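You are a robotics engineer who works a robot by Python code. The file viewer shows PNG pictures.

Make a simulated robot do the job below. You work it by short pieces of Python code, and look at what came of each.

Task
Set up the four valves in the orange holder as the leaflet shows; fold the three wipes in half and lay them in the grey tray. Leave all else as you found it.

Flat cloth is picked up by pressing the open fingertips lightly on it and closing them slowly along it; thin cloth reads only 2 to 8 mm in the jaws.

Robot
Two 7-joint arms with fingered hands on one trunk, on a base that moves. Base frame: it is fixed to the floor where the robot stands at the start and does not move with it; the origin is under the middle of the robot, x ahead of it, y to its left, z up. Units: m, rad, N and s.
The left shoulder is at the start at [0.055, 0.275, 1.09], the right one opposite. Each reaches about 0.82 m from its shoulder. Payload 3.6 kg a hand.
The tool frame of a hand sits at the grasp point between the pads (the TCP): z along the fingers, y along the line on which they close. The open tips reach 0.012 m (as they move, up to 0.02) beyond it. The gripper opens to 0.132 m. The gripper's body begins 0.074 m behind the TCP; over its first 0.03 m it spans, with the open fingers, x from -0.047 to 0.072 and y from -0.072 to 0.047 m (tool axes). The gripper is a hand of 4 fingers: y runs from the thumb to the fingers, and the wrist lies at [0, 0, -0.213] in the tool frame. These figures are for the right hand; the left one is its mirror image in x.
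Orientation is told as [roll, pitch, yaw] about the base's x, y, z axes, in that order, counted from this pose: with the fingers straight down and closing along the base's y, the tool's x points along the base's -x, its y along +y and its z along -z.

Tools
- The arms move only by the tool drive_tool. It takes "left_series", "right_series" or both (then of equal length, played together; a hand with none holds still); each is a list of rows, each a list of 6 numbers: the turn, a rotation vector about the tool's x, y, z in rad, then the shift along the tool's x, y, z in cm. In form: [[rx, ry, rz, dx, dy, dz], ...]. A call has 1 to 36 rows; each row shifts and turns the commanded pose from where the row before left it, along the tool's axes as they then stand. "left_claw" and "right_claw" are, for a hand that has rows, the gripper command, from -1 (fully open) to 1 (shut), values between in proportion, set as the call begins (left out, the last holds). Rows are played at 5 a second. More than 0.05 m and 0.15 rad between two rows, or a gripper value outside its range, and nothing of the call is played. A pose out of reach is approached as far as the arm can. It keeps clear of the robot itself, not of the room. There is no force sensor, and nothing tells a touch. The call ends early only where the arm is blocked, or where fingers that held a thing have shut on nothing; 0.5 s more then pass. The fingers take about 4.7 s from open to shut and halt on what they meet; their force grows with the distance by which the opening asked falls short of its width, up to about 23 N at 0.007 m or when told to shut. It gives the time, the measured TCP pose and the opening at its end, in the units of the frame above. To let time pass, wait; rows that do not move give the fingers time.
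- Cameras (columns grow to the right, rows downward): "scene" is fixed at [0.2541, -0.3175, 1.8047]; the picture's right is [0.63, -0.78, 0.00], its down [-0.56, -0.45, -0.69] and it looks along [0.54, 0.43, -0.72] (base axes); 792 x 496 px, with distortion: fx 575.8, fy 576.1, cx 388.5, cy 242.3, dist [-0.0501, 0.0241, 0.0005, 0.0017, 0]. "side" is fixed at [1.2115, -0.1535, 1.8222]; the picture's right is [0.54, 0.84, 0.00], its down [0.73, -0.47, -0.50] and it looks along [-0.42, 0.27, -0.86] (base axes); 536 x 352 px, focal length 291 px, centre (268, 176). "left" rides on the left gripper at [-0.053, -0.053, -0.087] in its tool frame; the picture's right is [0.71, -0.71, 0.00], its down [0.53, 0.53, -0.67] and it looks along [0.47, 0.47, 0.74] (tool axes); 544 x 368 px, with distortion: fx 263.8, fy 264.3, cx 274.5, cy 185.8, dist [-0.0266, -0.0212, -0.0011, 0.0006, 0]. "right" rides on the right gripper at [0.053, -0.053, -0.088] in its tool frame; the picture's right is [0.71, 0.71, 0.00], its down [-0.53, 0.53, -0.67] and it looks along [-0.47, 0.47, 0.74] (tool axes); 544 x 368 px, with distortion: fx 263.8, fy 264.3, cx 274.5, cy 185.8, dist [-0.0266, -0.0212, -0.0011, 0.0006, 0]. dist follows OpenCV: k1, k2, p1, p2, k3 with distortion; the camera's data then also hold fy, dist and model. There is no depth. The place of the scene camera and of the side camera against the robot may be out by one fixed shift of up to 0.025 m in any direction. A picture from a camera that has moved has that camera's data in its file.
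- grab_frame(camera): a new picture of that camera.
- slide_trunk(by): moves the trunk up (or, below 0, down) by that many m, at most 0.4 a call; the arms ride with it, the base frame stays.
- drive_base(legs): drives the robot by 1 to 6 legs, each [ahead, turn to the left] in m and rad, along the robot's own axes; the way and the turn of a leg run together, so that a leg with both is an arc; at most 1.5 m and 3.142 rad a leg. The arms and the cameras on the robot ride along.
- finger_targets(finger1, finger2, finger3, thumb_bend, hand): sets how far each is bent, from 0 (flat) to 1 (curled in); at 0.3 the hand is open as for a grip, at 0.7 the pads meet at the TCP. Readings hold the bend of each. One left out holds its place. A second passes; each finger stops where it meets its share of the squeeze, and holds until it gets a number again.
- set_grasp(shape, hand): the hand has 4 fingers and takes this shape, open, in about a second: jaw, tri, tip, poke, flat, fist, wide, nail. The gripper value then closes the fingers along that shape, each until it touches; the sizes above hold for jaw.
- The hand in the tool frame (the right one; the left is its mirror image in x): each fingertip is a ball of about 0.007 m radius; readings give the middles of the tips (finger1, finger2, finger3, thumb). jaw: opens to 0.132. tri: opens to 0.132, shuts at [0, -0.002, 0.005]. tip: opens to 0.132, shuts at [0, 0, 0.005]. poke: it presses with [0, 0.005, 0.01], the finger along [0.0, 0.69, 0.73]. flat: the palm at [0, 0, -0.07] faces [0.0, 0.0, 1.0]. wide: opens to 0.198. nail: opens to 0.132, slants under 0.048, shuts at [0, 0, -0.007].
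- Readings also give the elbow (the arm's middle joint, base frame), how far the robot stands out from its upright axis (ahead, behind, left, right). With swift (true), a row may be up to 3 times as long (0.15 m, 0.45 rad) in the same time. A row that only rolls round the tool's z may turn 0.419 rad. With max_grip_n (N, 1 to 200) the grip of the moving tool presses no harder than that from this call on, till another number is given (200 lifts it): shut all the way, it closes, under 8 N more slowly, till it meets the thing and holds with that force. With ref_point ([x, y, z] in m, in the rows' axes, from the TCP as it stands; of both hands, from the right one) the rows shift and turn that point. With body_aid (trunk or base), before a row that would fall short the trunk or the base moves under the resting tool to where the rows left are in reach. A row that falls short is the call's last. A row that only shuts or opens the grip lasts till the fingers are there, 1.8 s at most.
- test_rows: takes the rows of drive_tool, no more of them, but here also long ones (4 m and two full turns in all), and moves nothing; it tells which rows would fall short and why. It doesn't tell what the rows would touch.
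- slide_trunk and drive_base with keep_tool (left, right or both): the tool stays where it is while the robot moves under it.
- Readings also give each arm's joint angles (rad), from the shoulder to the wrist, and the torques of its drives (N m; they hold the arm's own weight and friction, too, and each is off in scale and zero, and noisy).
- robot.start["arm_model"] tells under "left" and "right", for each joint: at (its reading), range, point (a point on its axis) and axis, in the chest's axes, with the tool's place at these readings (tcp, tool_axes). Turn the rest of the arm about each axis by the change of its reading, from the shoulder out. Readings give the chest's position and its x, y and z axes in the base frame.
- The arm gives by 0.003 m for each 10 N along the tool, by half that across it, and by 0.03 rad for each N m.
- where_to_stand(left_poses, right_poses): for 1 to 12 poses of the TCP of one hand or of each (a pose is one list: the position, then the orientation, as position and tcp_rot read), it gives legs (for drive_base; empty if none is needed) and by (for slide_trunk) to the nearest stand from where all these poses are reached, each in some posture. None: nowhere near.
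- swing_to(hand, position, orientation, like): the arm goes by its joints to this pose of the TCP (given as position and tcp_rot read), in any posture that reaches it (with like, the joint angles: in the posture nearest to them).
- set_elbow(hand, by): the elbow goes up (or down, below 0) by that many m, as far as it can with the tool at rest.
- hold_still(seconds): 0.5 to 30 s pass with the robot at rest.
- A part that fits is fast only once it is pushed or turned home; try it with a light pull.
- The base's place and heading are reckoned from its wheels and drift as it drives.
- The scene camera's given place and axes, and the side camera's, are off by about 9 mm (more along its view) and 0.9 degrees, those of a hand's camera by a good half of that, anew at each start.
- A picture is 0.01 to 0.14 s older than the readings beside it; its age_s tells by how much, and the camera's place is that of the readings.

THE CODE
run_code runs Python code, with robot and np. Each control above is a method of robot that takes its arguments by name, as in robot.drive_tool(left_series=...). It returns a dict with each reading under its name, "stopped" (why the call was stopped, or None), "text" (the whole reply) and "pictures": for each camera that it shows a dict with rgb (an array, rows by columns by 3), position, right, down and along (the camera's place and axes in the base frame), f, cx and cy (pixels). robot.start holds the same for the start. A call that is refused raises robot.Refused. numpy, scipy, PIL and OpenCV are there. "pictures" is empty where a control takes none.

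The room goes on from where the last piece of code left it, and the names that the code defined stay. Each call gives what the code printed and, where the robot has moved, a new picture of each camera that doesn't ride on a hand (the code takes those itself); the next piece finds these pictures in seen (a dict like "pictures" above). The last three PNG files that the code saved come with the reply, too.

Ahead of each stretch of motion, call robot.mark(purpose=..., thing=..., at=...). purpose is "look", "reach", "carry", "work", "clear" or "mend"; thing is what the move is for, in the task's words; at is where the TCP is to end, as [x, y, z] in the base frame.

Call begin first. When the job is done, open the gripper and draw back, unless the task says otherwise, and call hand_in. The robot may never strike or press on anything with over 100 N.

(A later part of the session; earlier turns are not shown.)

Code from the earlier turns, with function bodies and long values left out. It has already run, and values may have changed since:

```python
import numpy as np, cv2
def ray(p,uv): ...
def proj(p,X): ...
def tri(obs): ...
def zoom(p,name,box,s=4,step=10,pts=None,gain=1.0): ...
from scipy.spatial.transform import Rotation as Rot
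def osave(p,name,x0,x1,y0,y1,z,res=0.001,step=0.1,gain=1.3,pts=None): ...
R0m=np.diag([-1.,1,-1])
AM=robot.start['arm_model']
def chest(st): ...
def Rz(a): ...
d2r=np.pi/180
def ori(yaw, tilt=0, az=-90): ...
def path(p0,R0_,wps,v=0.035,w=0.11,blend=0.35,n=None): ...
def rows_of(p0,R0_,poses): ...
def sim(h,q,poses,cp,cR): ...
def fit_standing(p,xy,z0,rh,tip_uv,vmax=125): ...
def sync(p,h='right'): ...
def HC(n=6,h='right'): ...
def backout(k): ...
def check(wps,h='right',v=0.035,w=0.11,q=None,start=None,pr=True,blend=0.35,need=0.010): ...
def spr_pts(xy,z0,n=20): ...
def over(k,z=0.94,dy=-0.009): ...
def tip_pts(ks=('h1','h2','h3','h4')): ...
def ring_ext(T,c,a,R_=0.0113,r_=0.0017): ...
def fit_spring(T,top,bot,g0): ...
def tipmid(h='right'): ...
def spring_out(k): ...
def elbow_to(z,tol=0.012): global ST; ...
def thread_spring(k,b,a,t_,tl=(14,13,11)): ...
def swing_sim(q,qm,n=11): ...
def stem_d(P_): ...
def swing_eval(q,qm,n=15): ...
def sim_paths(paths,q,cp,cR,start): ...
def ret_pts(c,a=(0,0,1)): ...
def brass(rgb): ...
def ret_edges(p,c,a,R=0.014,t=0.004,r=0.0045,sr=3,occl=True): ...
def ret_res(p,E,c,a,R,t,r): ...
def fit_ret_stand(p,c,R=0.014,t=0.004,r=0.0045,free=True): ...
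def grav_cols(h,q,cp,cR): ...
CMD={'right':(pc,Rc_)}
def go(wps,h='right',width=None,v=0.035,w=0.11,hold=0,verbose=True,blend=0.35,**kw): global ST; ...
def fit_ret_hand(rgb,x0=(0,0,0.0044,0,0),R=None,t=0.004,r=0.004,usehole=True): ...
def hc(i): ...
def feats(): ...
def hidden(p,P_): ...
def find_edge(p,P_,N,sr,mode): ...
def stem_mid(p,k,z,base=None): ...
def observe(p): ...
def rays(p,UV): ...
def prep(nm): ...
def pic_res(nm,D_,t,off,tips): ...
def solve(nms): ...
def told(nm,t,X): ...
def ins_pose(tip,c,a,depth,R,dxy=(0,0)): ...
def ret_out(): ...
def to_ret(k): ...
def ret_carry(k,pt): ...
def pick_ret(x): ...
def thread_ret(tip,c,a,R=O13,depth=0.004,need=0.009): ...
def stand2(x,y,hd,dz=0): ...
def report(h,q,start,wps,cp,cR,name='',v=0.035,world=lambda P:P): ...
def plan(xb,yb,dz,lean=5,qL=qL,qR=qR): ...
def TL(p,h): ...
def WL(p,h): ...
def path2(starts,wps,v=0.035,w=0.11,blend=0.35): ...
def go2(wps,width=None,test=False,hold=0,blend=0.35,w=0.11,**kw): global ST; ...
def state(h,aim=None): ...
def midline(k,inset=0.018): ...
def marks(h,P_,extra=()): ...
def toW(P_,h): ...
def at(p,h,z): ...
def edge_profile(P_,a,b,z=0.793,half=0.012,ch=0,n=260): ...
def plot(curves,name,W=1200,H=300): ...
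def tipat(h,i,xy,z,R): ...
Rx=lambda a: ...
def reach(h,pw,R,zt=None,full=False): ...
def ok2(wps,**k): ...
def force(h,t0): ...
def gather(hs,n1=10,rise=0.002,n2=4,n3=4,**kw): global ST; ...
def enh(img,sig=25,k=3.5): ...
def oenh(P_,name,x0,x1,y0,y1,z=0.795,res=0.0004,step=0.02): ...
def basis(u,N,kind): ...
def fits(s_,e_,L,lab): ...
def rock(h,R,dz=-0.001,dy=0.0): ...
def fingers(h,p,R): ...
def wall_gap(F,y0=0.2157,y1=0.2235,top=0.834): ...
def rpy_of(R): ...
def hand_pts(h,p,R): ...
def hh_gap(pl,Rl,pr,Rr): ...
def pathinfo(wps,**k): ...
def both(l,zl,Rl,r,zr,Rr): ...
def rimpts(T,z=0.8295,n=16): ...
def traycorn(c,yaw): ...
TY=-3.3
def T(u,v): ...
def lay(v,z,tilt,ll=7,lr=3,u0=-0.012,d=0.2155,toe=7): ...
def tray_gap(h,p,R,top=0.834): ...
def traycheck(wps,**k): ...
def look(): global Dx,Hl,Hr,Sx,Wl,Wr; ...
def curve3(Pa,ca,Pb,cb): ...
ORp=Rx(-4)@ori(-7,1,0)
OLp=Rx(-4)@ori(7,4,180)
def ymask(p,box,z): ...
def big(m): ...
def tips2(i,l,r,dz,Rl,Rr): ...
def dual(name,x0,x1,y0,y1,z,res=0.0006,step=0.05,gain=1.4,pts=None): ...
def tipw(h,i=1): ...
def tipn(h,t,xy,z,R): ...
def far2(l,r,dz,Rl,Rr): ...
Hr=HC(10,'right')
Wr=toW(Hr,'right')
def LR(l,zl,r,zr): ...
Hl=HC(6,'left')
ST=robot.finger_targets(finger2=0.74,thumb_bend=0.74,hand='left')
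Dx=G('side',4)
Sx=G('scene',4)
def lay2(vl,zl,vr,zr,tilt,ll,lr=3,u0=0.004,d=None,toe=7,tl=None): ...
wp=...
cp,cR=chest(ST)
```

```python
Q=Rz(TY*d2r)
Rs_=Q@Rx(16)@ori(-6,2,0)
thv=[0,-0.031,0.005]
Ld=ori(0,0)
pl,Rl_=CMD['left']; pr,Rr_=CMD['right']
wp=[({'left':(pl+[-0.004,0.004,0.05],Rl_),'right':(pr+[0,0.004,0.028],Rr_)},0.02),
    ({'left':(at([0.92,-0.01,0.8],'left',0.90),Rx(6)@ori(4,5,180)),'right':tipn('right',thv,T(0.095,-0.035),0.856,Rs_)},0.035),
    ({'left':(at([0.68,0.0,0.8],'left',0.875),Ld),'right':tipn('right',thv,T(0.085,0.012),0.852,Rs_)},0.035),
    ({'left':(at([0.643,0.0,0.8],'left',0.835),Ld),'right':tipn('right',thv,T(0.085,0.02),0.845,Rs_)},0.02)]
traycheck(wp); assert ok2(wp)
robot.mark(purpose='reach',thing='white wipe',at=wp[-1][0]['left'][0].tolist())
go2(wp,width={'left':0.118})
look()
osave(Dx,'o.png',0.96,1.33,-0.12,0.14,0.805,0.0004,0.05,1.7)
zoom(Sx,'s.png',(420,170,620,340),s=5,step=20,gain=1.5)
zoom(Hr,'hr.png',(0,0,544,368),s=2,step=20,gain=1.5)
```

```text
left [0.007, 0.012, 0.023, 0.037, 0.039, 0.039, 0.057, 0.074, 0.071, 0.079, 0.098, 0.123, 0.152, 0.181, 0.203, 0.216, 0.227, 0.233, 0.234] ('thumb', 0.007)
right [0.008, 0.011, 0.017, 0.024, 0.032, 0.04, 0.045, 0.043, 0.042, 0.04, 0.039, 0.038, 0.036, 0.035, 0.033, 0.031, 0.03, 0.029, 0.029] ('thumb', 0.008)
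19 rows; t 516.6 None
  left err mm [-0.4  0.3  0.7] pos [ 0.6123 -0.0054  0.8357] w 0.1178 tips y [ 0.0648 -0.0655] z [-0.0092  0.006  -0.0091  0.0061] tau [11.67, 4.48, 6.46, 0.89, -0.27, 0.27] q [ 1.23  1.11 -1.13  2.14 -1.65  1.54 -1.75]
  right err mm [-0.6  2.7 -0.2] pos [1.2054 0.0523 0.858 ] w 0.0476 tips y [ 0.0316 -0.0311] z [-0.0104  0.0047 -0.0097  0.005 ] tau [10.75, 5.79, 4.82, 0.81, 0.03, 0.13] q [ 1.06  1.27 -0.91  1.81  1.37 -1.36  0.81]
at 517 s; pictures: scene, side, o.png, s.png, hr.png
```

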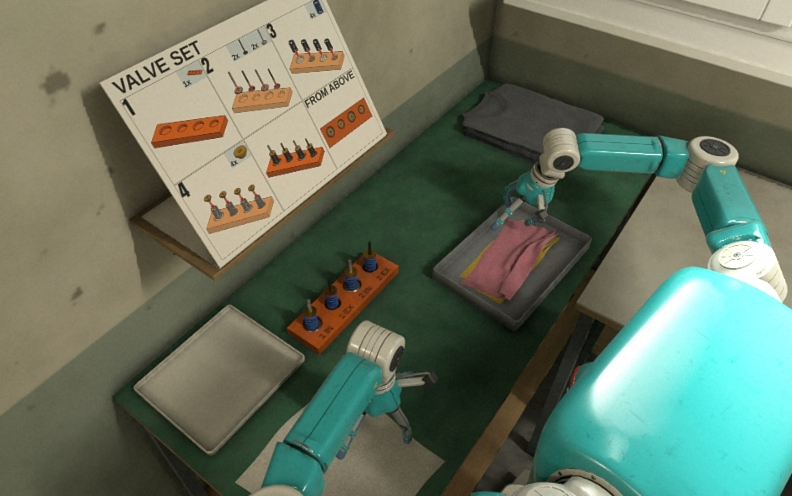

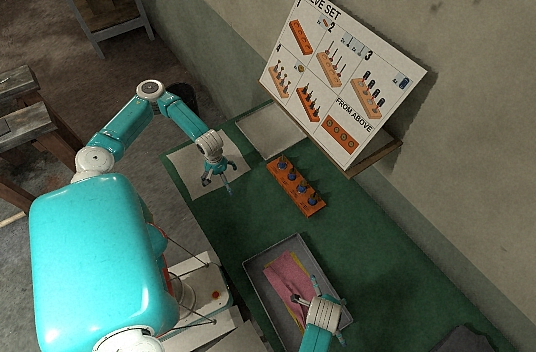

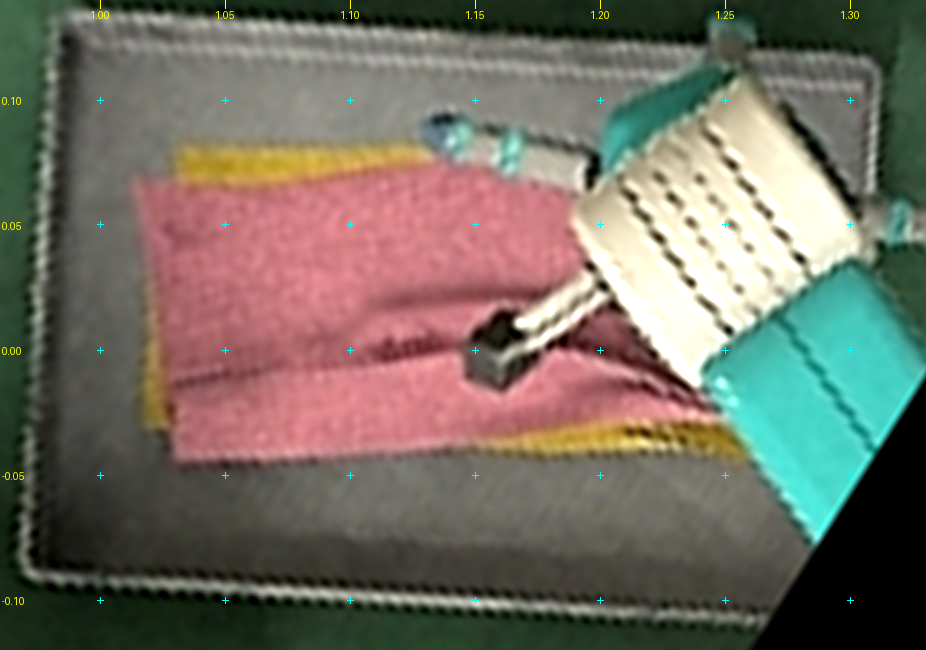

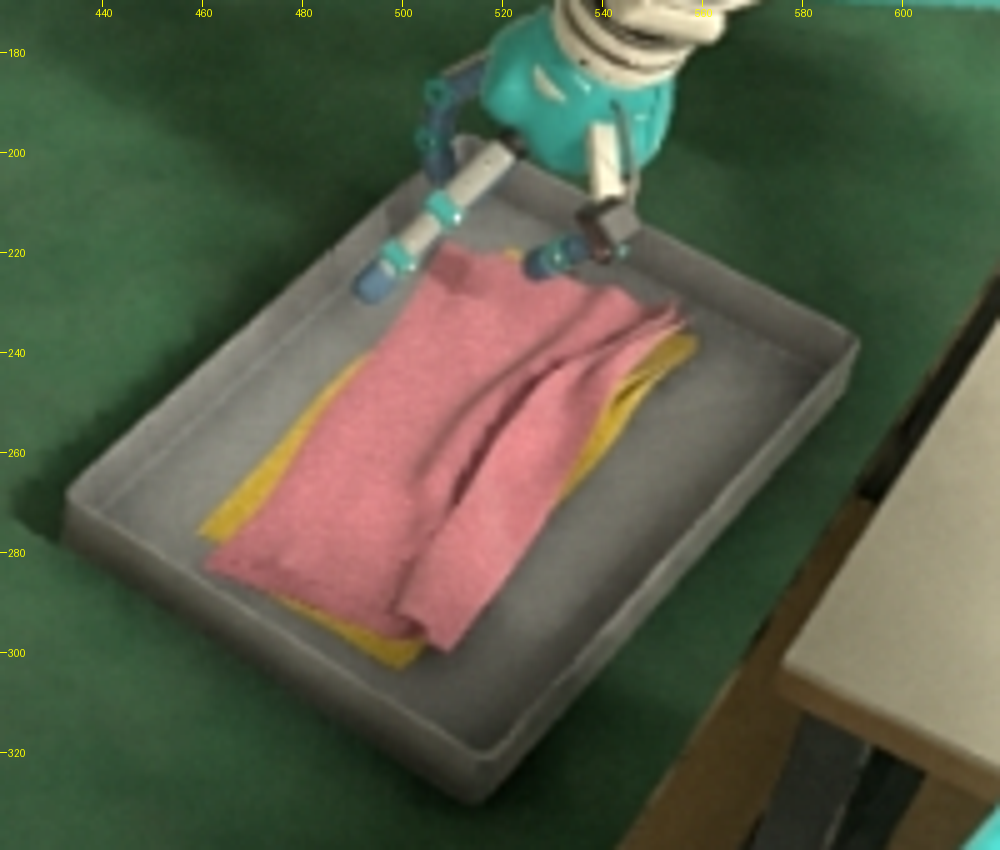

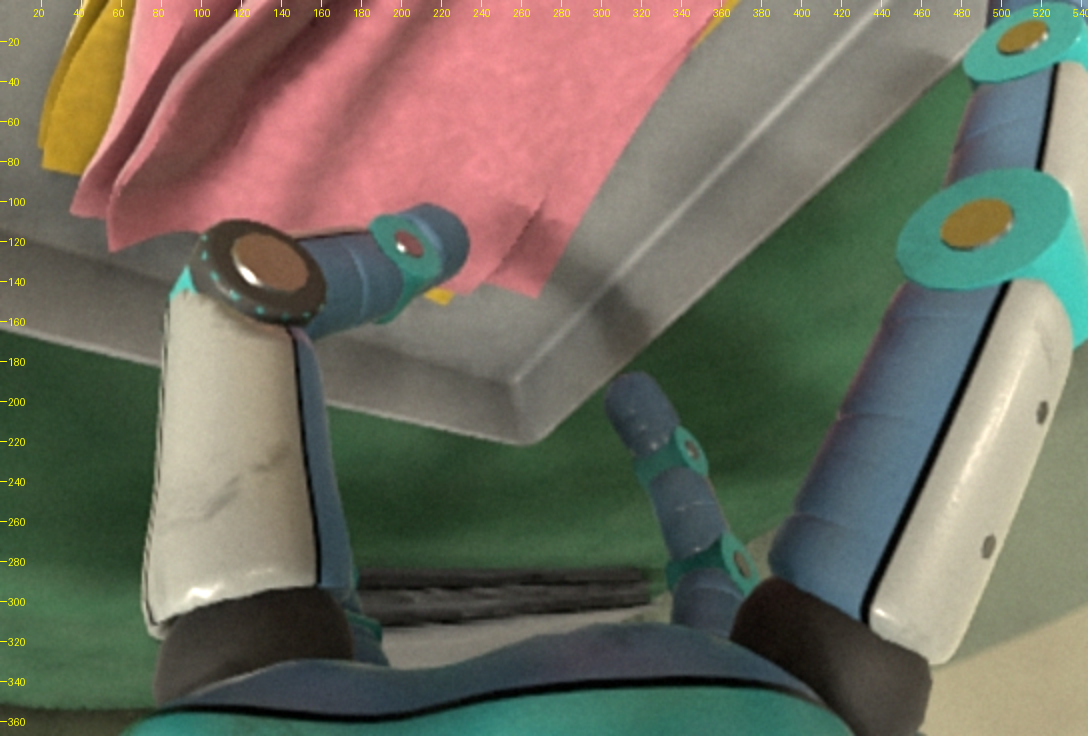

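```python
print('left crest',tri([(Sx,(499,291)),(Dx,proj(Dx,[1.027,-0.013,0.805]))]))
print('left fold',tri([(Sx,(509,300)),(Dx,proj(Dx,[1.03,-0.045,0.805]))]))
print('left far',tri([(Sx,(460,283)),(Dx,proj(Dx,[1.014,0.07,0.805]))]))
print('yel far left',tri([(Sx,(459,276)),(Dx,proj(Dx,[1.03,0.082,0.805]))]))
print('M1',tri([(Sx,(556,234)),(Wr,(35,107))]),'M2',tri([(Sx,(555,229)),(Wr,(53,124))]))
print('far right',tri([(Sx,(508,217)),(Wr,(269,147))]),'yellow fold right',tri([(Sx,(559,238)),(Wr,(21,82))]))
for x in (1.10,1.13,1.16,1.19):
    yy={1.10:-0.003,1.13:0.002,1.16:0.004,1.19:0.001}[x]
    o,v=ray(Dx,proj(Dx,[x,yy,0.805]))
    print(x,[np.round(proj(Sx,o+v*(z-o[2])/v[2]),0).tolist() for z in (0.805,0.815,0.825,0.835)])
```

```text
left crest (array([ 1.0297, -0.0161,  0.8175]), [0.0015, 0.0015])
left fold (array([ 1.0302, -0.0446,  0.8065]), [0.0005, 0.0005])
left far (array([1.0126, 0.0705, 0.7967]), [0.0012, 0.0012])
yel far left (array([1.0286, 0.0831, 0.7966]), [0.0007, 0.0007])
M1 (array([ 1.2699, -0.0349,  0.8146]), [0.0019, 0.0019]) M2 (array([ 1.2735, -0.0272,  0.8214]), [0.0004, 0.0004])
far right (array([1.2586, 0.0886, 0.8021]), [0.0018, 0.0018]) yellow fold right (array([ 1.2678, -0.0441,  0.8063]), [0.0002, 0.0002])
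1.1 [[509.0, 272.0], [510.0, 269.0], [511.0, 266.0], [513.0, 263.0]]
1.13 [[513.0, 263.0], [515.0, 261.0], [516.0, 258.0], [518.0, 255.0]]
1.16 [[519.0, 255.0], [520.0, 253.0], [522.0, 250.0], [523.0, 247.0]]
1.19 [[526.0, 249.0], [528.0, 246.0], [529.0, 243.0], [530.0, 240.0]]
at 517 s; pictures: none, as the robot has not moved
```

```python
Rs2=Q@Rx(9)@ori(-6,2,0)
t0l=np.array(ST['left_joint torques'])
print(tipw('left',1),tipw('left',3))
LP=lambda z,x=0.643:(at([x,0.0,0.8],'left',z),Ld)
wp=[({'left':LP(0.826),'right':tipn('right',thv,T(0.078,0.03),0.8175,Rs_)},0.012),
    ({'left':LP(0.8135),'right':tipn('right',thv,T(0.078,-0.03),0.8168,Q@Rx(12)@ori(-6,2,0))},0.011),
    ({'left':LP(0.8108),'right':tipn('right',thv,T(0.078,-0.068),0.8168,Rs2)},0.009),
    ({'left':LP(0.8105),'right':tipn('right',thv,T(0.07,-0.066),0.852,Rs2)},0.02)]
traycheck(wp,blend=0.2); assert ok2(wp,blend=0.2)
robot.mark(purpose='work',thing='pink wipe',at=wp[2][0]['right'][0].tolist())
go2(wp,blend=0.2)
print(force('left',t0l), tipw('left',1),tipw('left',3))
look()
osave(Dx,'o.png',0.96,1.33,-0.12,0.14,0.805,0.0004,0.05,1.7)
zoom(Sx,'s.png',(420,170,620,340),s=5,step=20,gain=1.5)
zoom(Hl,'hl.png',(0,0,544,368),s=2,step=20,gain=1.2)
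```

```text
[0.6435 0.0651 0.8282] [ 0.6417 -0.0652  0.828 ]
left [0.234, 0.234, 0.234, 0.234, 0.234, 0.234, 0.234, 0.234, 0.234, 0.234, 0.234, 0.234, 0.234, 0.234, 0.234, 0.234] ('inner', 0.234)
right [0.026, 0.018, 0.01, 0.009, 0.009, 0.008, 0.008, 0.008, 0.008, 0.008, 0.008, 0.008, 0.008, 0.01, 0.022, 0.026] ('outer', 0.008)
16 rows; t 520.1 None
  left err mm [-0.   0.1  1.7] pos [ 0.6126 -0.0056  0.8122] w 0.1178 tips y [ 0.0648 -0.0655] z [-0.0092  0.006  -0.0091  0.0061] tau [12.26, 4.36, 6.83, 0.83, -0.32, 0.32] q [ 1.19  1.09 -1.16  2.13 -1.71  1.51 -1.75]
  right err mm [-0.3  2.4 -0.2] pos [ 1.1865 -0.0318  0.8614] w 0.0474 tips y [ 0.0316 -0.0311] z [-0.0104  0.0047 -0.0097  0.005 ] tau [9.13, 5.37, 4.75, 0.47, 0.08, -0.05] q [ 0.99  1.4  -0.87  2.08  1.47 -1.43  0.95]
-1.5 [0.6438 0.0649 0.8046] [ 0.6421 -0.0654  0.8044]
at 520 s; pictures: scene, side, o.png, s.png, hl.png
```

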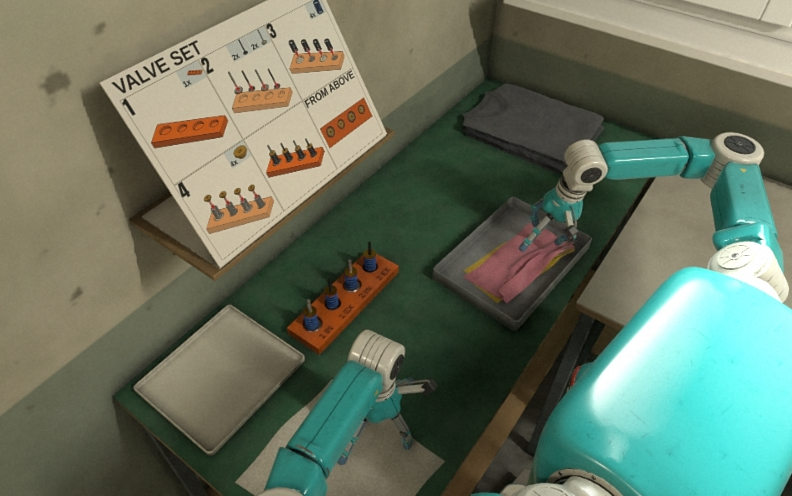

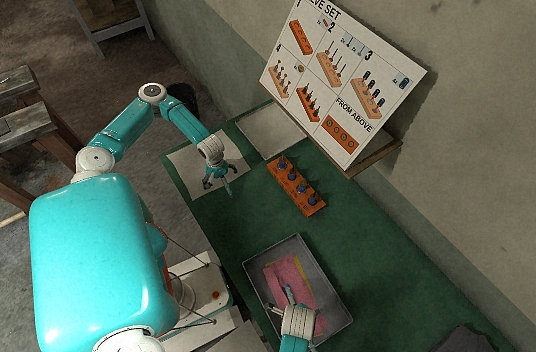

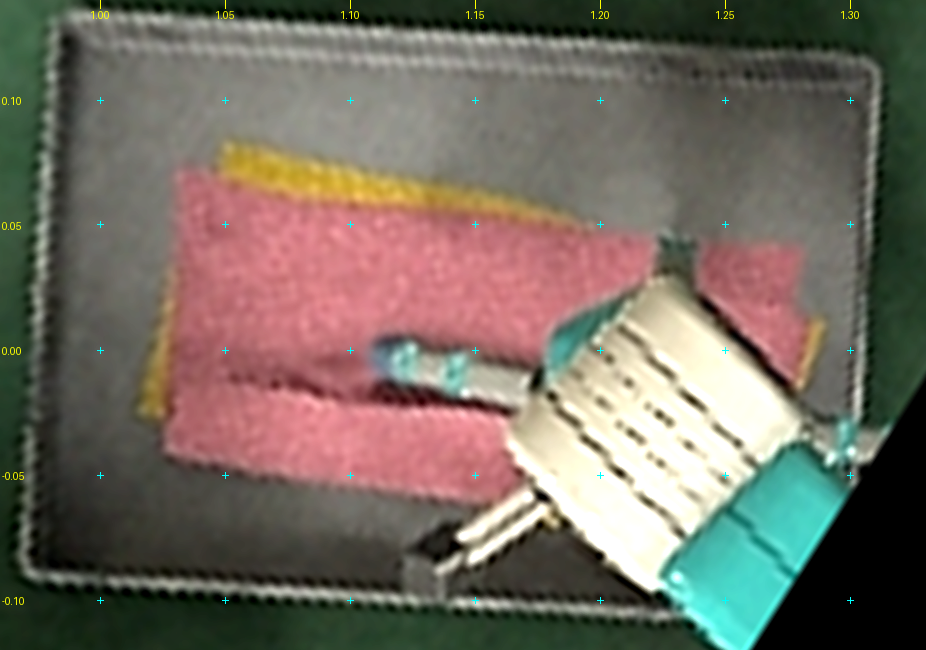

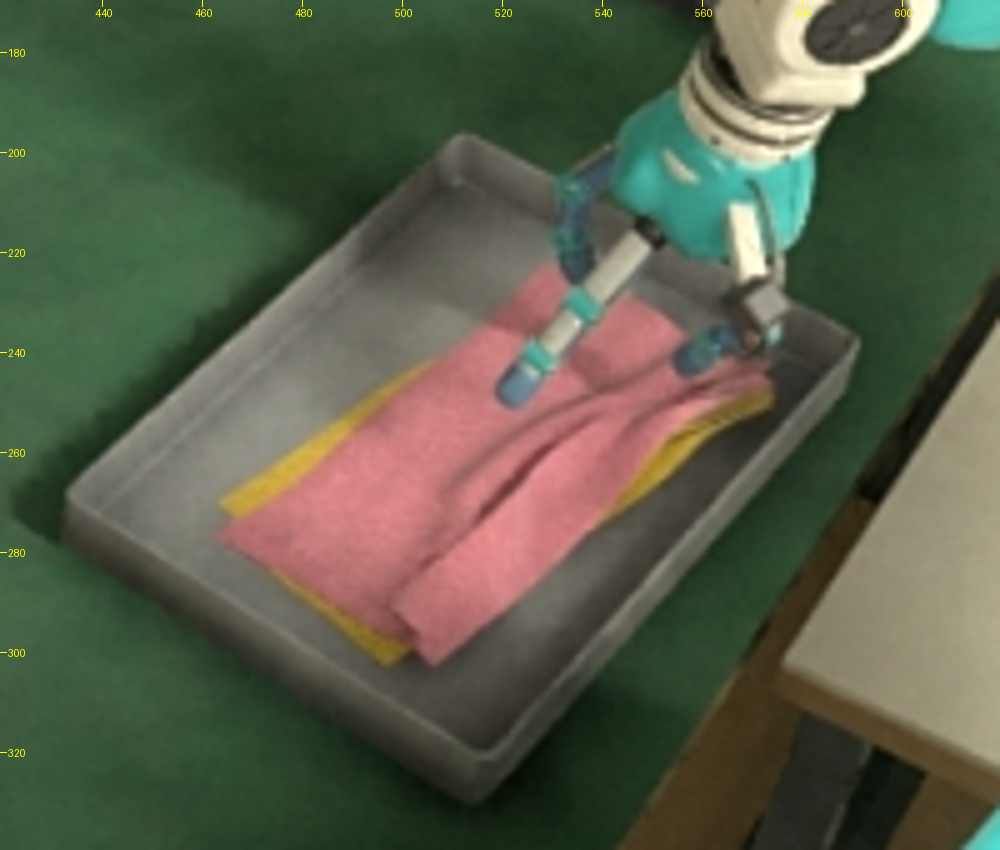

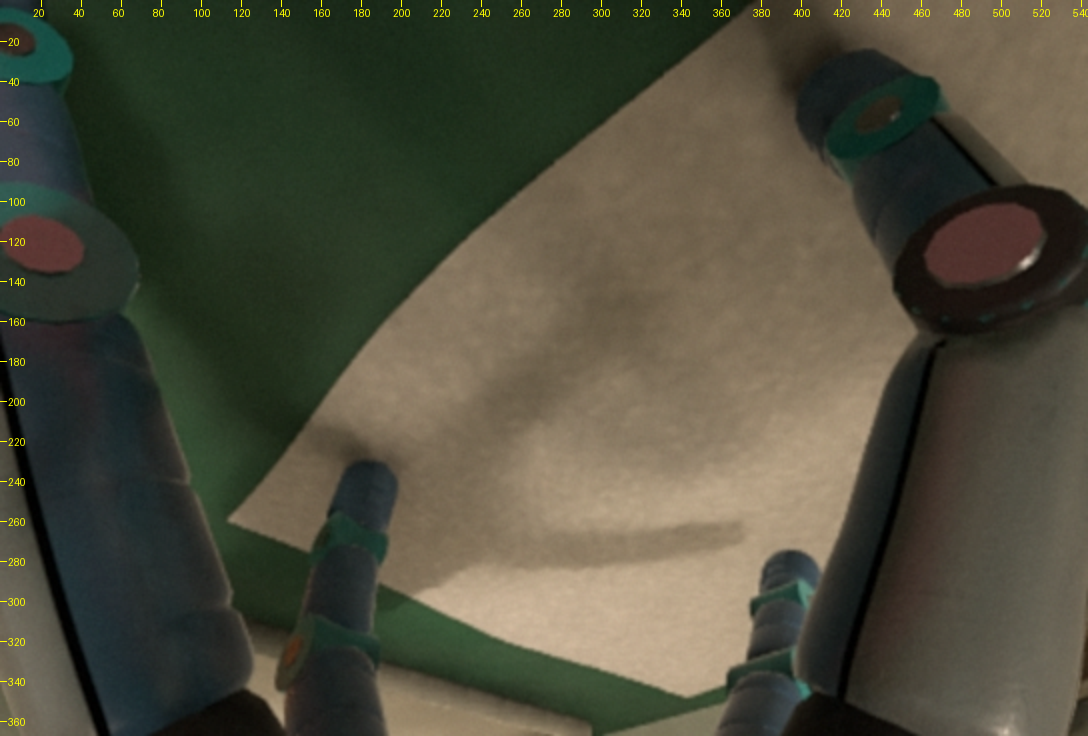

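```python
osave(Sx,'o.png',0.98,1.33,-0.13,0.12,0.815,0.0004,0.05,1.5)
osave(Wr,'o2.png',1.10,1.33,-0.13,0.12,0.81,0.0003,0.05,1.5)
print(ST['right_fingertips'], [k for k in ST if 'bend' in k or 'finger' in k])
print([ (k,ST[k]) for k in ST if 'bend' in k])
```

```text
[[0.0963, 0.0002, -0.0104], [0.0002, 0.0316, 0.0047], [-0.0965, 0.0003, -0.0097], [0.0, -0.0311, 0.005]] ['left_bend', 'left_fingertips', 'right_bend', 'right_fingertips']
[('left_bend', [0.05, 0.34, 0.06, 0.34]), ('right_bend', [0.05, 0.55, 0.05, 0.56])]
at 520 s; pictures: o.png, o2.png
```

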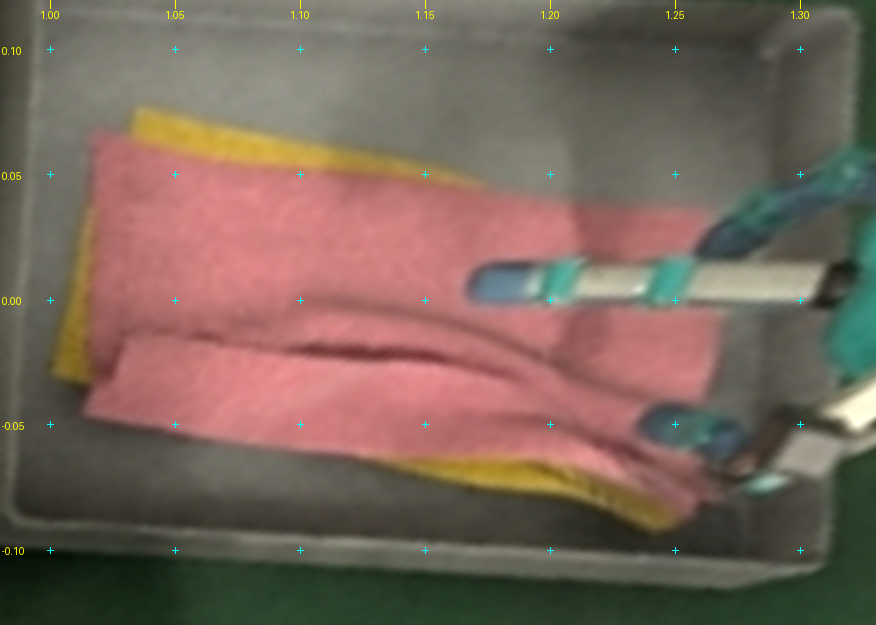

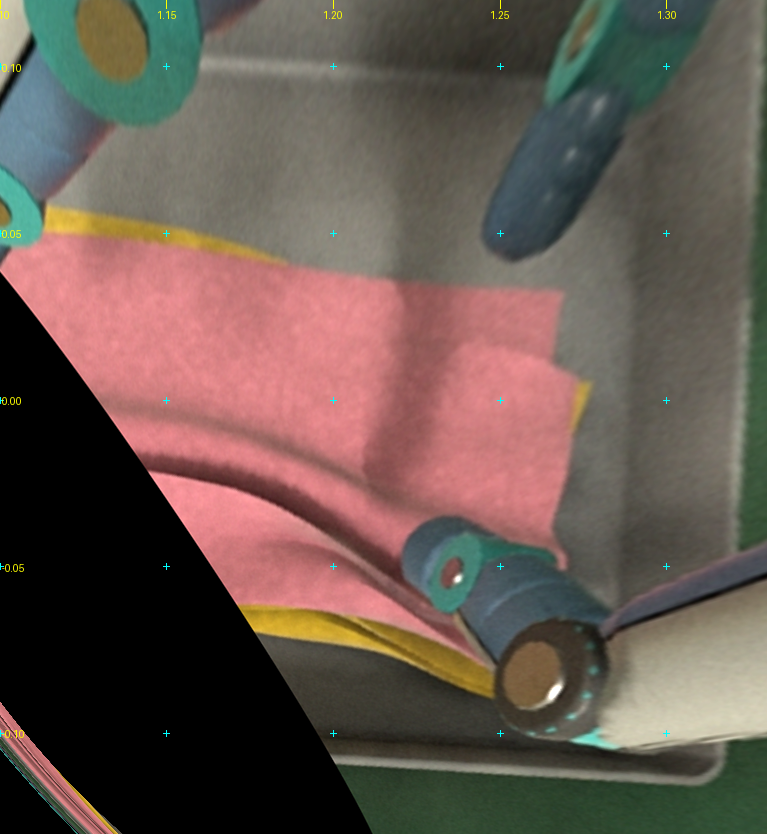

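```python
Rp=Rz(-8*d2r)@Rx(-5)@ori(0,2.5,0)
fv=[0,0.018,0.005]; tv=[0,-0.018,0.005]
PIN=np.array([1.18,0.029])
a_=tipn('right',fv,PIN,0.8105,Rp); print('thumb z',(a_[0]+Rp@np.array(tv))[2],'open',(a_[0]+Rp@np.array([0,-0.073,0.005]))[2])
t0r=np.array(ST['right_joint torques'])
wp=[({'left':LP(0.8098,0.648),'right':tipn('right',fv,[1.2,0.012],0.856,Rx(5)@Rp)},0.012),
    ({'left':LP(0.8098,0.73),'right':tipn('right',fv,PIN,0.845,Rp)},0.016),
    ({'left':LP(0.8098,0.81),'right':tipn('right',fv,PIN,0.82,Rp)},0.016),
    ({'left':LP(0.8098,0.84),'right':tipn('right',fv,PIN,0.8105,Rp)},0.01)]
traycheck(wp,blend=0.25); assert ok2(wp,blend=0.25)
robot.mark(purpose='work',thing='white wipe',at=wp[-1][0]['left'][0].tolist())
go2(wp,blend=0.25,width={'right':0.022})
print(force('left',t0l),force('right',t0r), tipw('right',1),tipw('right',3))
look()
dual('o.png',0.55,0.95,-0.19,0.22,0.794,res=0.0008)
zoom(Sx,'s.png',(420,170,620,340),s=5,step=20,gain=1.5)
zoom(Hr,'hr.png',(0,0,544,368),s=2,step=20,gain=1.4)
```

```text
thumb z 0.8136376067389156 open 0.8184311725900368
left [0.233, 0.232, 0.229, 0.221, 0.206, 0.191, 0.175, 0.159, 0.143, 0.128, 0.112, 0.096, 0.08, 0.066, 0.056, 0.046, 0.038, 0.037] ('inner', 0.037)
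right [0.025, 0.024, 0.024, 0.023, 0.023, 0.023, 0.023, 0.025, 0.025, 0.022, 0.02, 0.018, 0.017, 0.017, 0.017, 0.017, 0.017, 0.017] ('outer', 0.017)
18 rows; t 524.0 None
  left err mm [-0.3  0.1  0.3] pos [ 0.8093 -0.004   0.8101] w 0.1187 tips y [ 0.0648 -0.0655] z [-0.0092  0.006  -0.0091  0.0061] tau [13.84, 2.05, 6.17, 1.08, -0.38, 0.18] q [ 1.39  0.48 -1.24  1.71 -1.75  1.59 -1.54]
  right err mm [-0.9  2.7 -0.2] pos [1.1493 0.0104 0.8168] w 0.0223 tips y [ 0.0172 -0.0182] z [-0.0057  0.0052 -0.0097  0.0046] tau [10.84, 5.39, 4.74, 1.48, 0.18, 0.01] q [ 1.11  1.09 -1.    1.71  1.53 -1.59  0.84]
-2.5 -2.6 [1.1787 0.031  0.8112] [ 1.1737 -0.0039  0.8148]
at 524 s; pictures: scene, side, o.png, s.png, hr.png
```

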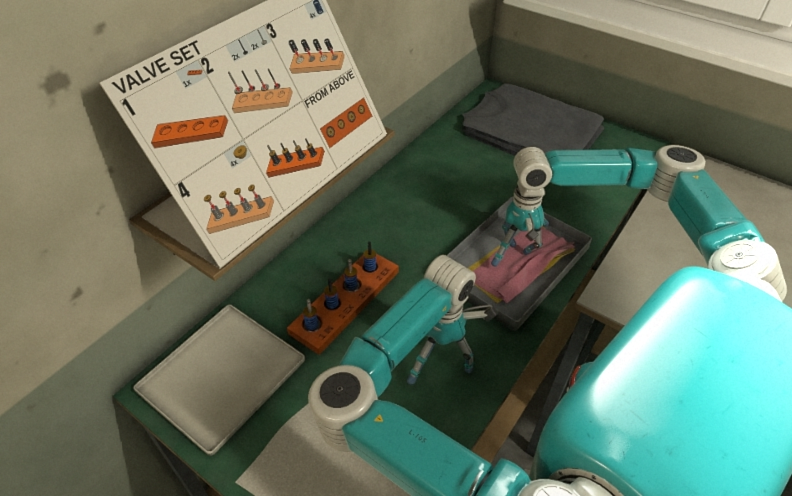

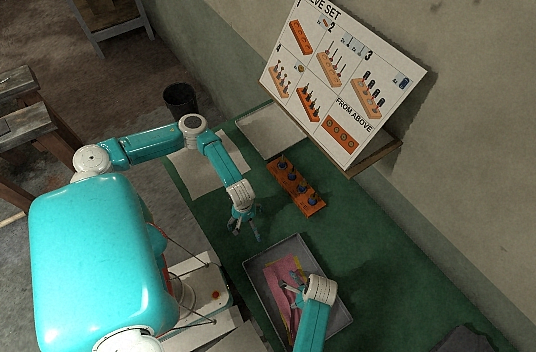

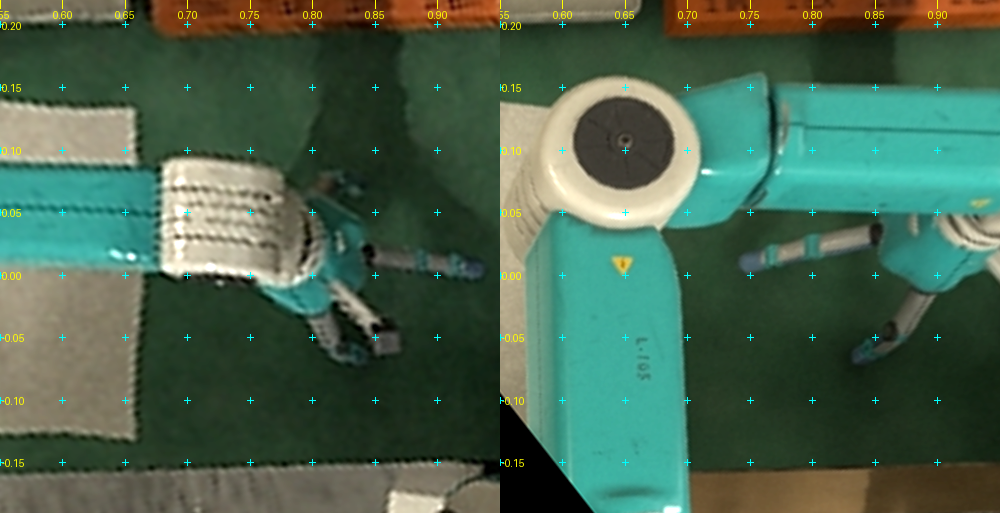

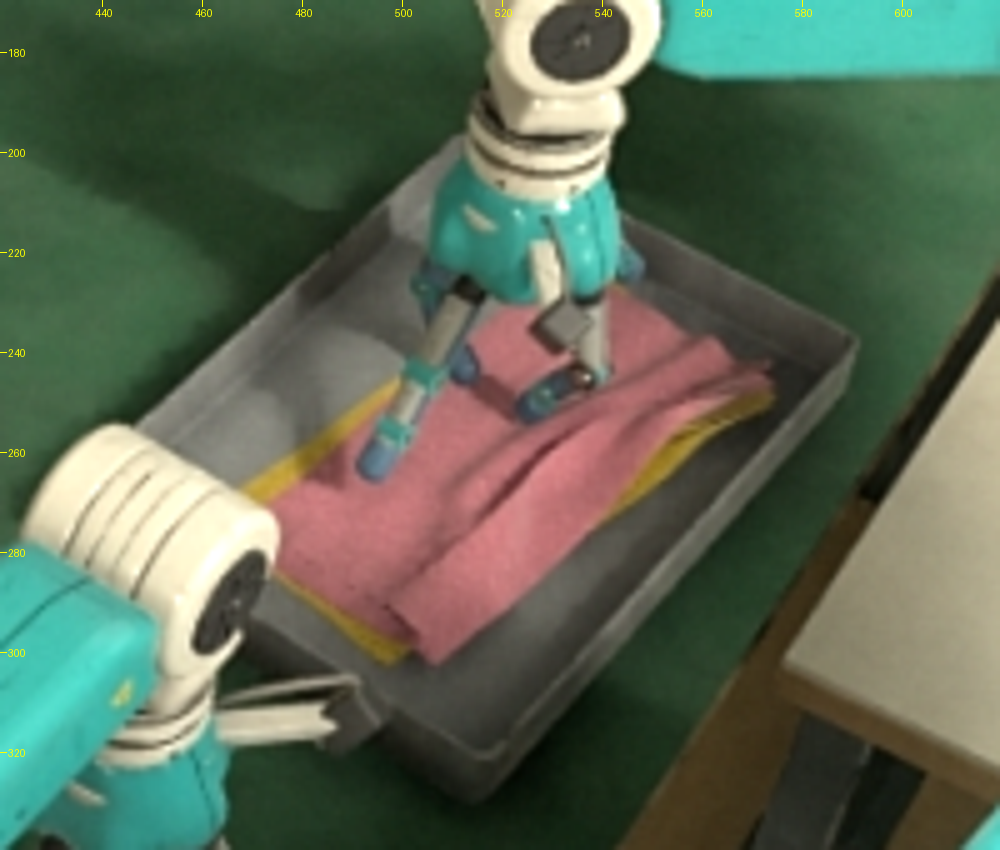

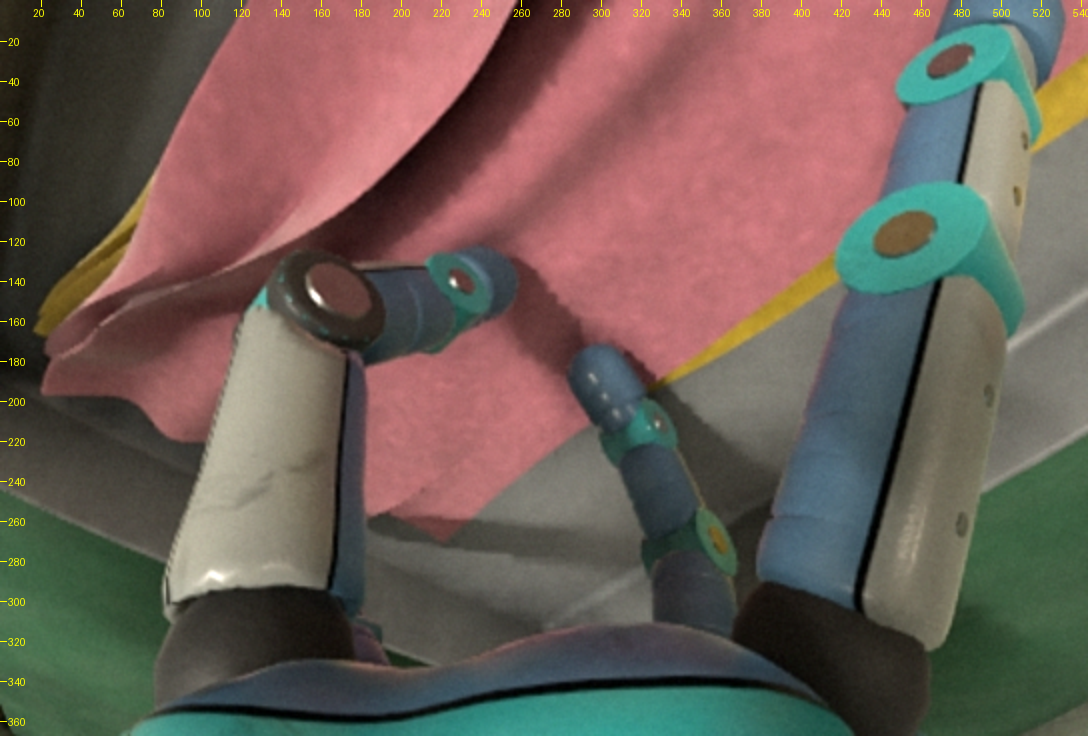

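```python
print(ST['right_bend'],ST['right_fingertips'])
t0r=np.array(ST['right_joint torques'])
RP=lambda z,xy=PIN:tipn('right',fv,xy,z,Rp)
wp=[({'left':LP(0.83,0.80),'right':RP(0.8105)},0.03),({'left':LP(0.83,0.655),'right':RP(0.81)},0.035),({'left':LP(0.816,0.641),'right':RP(0.8095)},0.01),({'left':LP(0.8078,0.641),'right':RP(0.8082)},0.004)]
assert ok2(wp,blend=0.25)
robot.mark(purpose='mend',thing='white wipe',at=wp[-1][0]['left'][0].tolist())
go2(wp,blend=0.25)
print(force('left',t0l),force('right',t0r), tipw('right',1),tipw('left',1),tipw('left',3),ST['right_bend'],ST['left_bend'])
look()
zoom(Hl,'hl.png',(0,0,544,368),s=2,step=20,gain=1.2)
zoom(Hr,'hr.png',(0,0,544,368),s=2,step=20,gain=1.4)
```

```text
[0.09, 0.64, 0.06, 0.63] [[0.0926, 0.0, -0.0057], [0.0003, 0.0172, 0.0052], [-0.0965, 0.0003, -0.0097], [0.0002, -0.0182, 0.0046]]
12 rows; t 526.9 None
  left err mm [ 0.1 -0.1  2.4] pos [ 0.6108 -0.0057  0.8102] w 0.1187 tips y [ 0.0648 -0.0666] z [-0.0092  0.006  -0.0091  0.0046] tau [10.52, 3.06, 5.52, 0.7, -0.45, -0.13] q [ 1.17  1.09 -1.16  2.12 -1.71  1.51 -1.76]
  right err mm [-0.7  2.8  1.6] pos [1.1495 0.0105 0.8163] w 0.0219 tips y [ 0.0172 -0.0182] z [-0.0057  0.0052 -0.0097  0.0046] tau [10.27, 5.09, 3.48, 1.34, 0.21, -0.2] q [ 1.11  1.09 -1.    1.71  1.53 -1.58  0.84]
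3.8 2.3 [1.1789 0.0311 0.8108] [0.6421 0.0647 0.8023] [ 0.6406 -0.0667  0.8043] [0.09, 0.64, 0.06, 0.63] [0.05, 0.34, 0.06, 0.34]
at 527 s; pictures: scene, side, hl.png, hr.png
```

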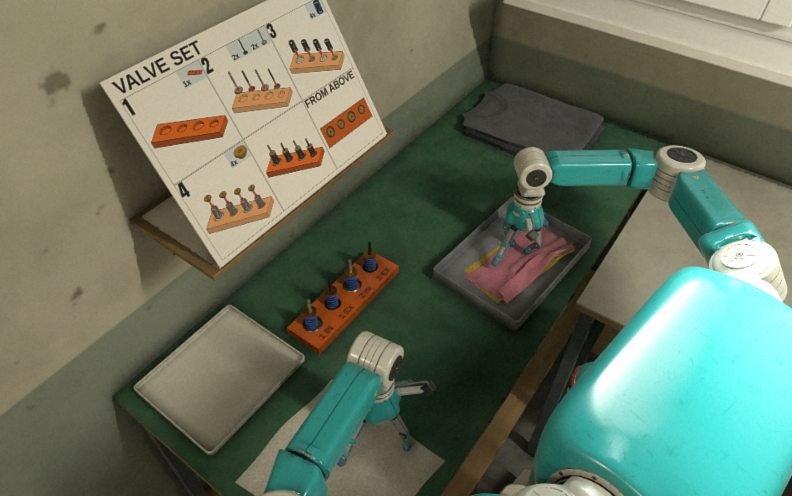

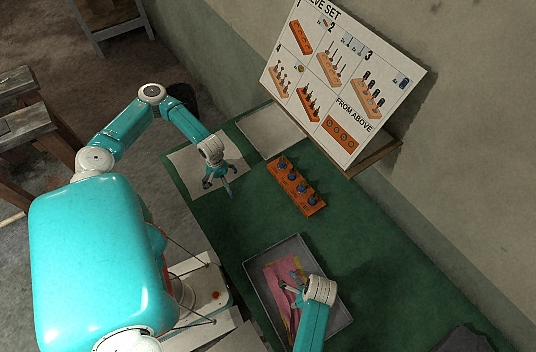

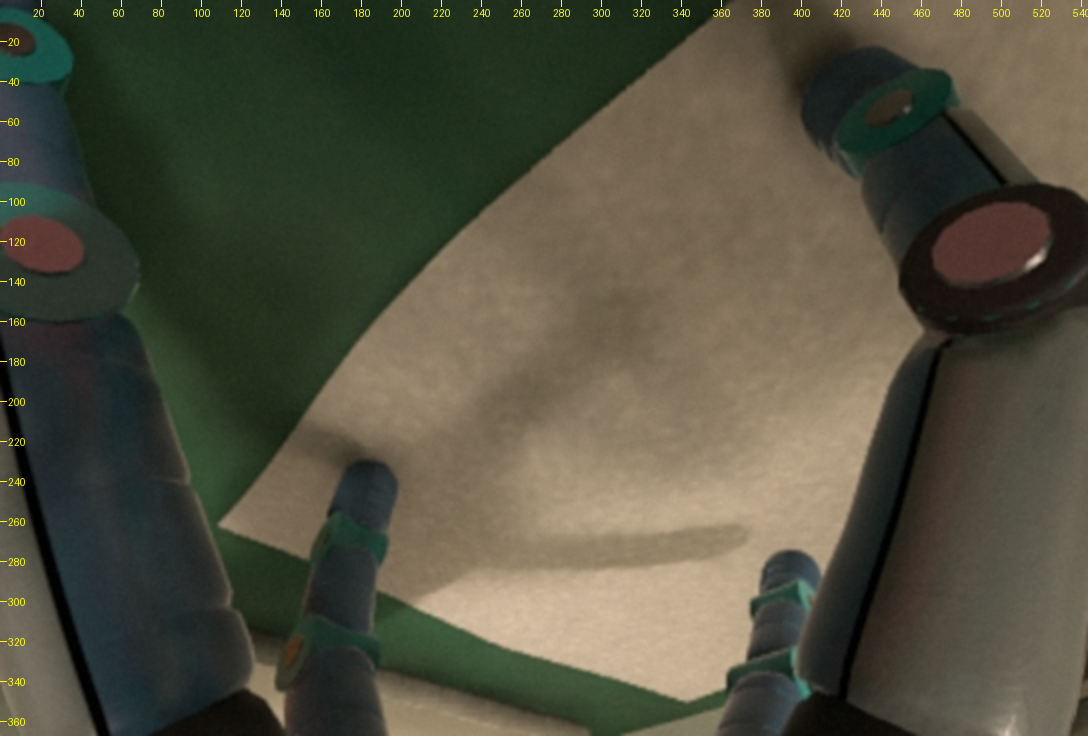

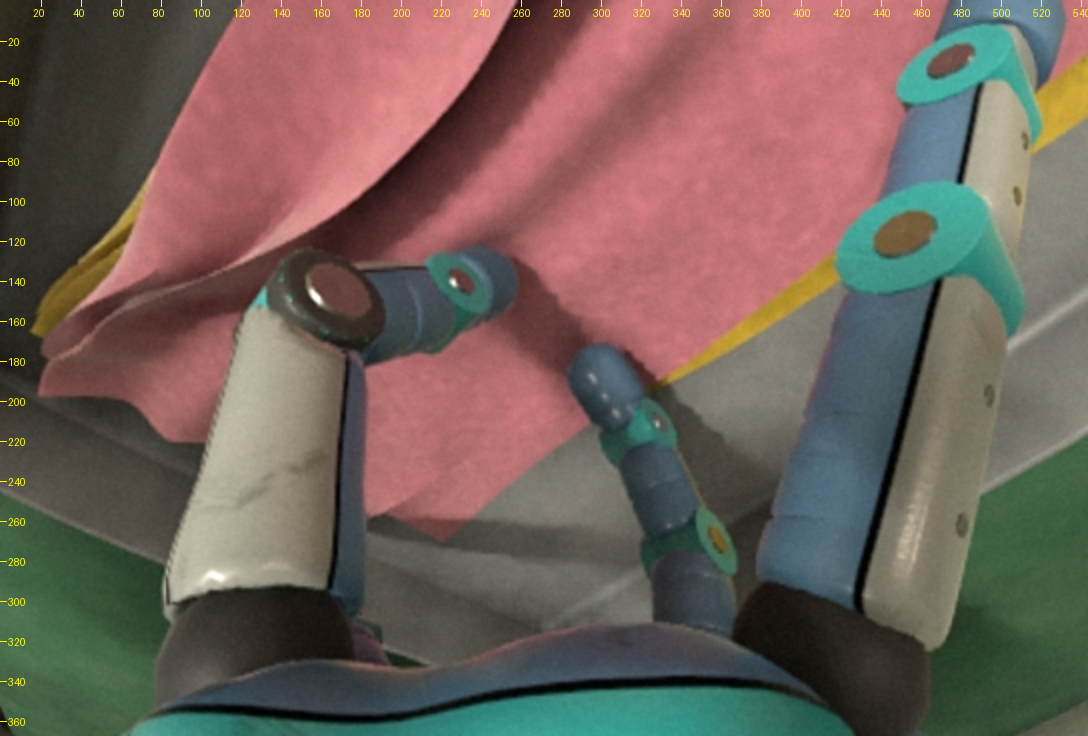

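```python
robot.mark(purpose='work',thing='pink wipe',at=CMD['right'][0].tolist())
ST=robot.finger_targets(thumb_bend=0.31,hand='right')
state('right'); print(ST['right_bend'],tipw('right',1),tipw('right',3))
look()
zoom(Sx,'s.png',(420,170,620,340),s=5,step=20,gain=1.5)
zoom(Hr,'hr.png',(0,0,544,368),s=2,step=20,gain=1.4)
osave(Dx,'o.png',0.96,1.33,-0.12,0.14,0.805,0.0004,0.05,1.7)
```

```text
right err mm [-0.9  2.7  1.6] pos [1.1493 0.0104 0.8163] w 0.0982 tips y [ 0.0172 -0.0653] z [-0.0047  0.0052 -0.0097  0.0072] tau [9.73, 4.65, 3.4, 1.21, 0.3, -0.14] q [ 1.11  1.09 -1.    1.71  1.52 -1.58  0.84]
[0.09, 0.64, 0.06, 0.35] [1.1787 0.031  0.8108] [ 1.1666 -0.0505  0.8154]
at 528 s; pictures: scene, side, s.png, hr.png, o.png
```

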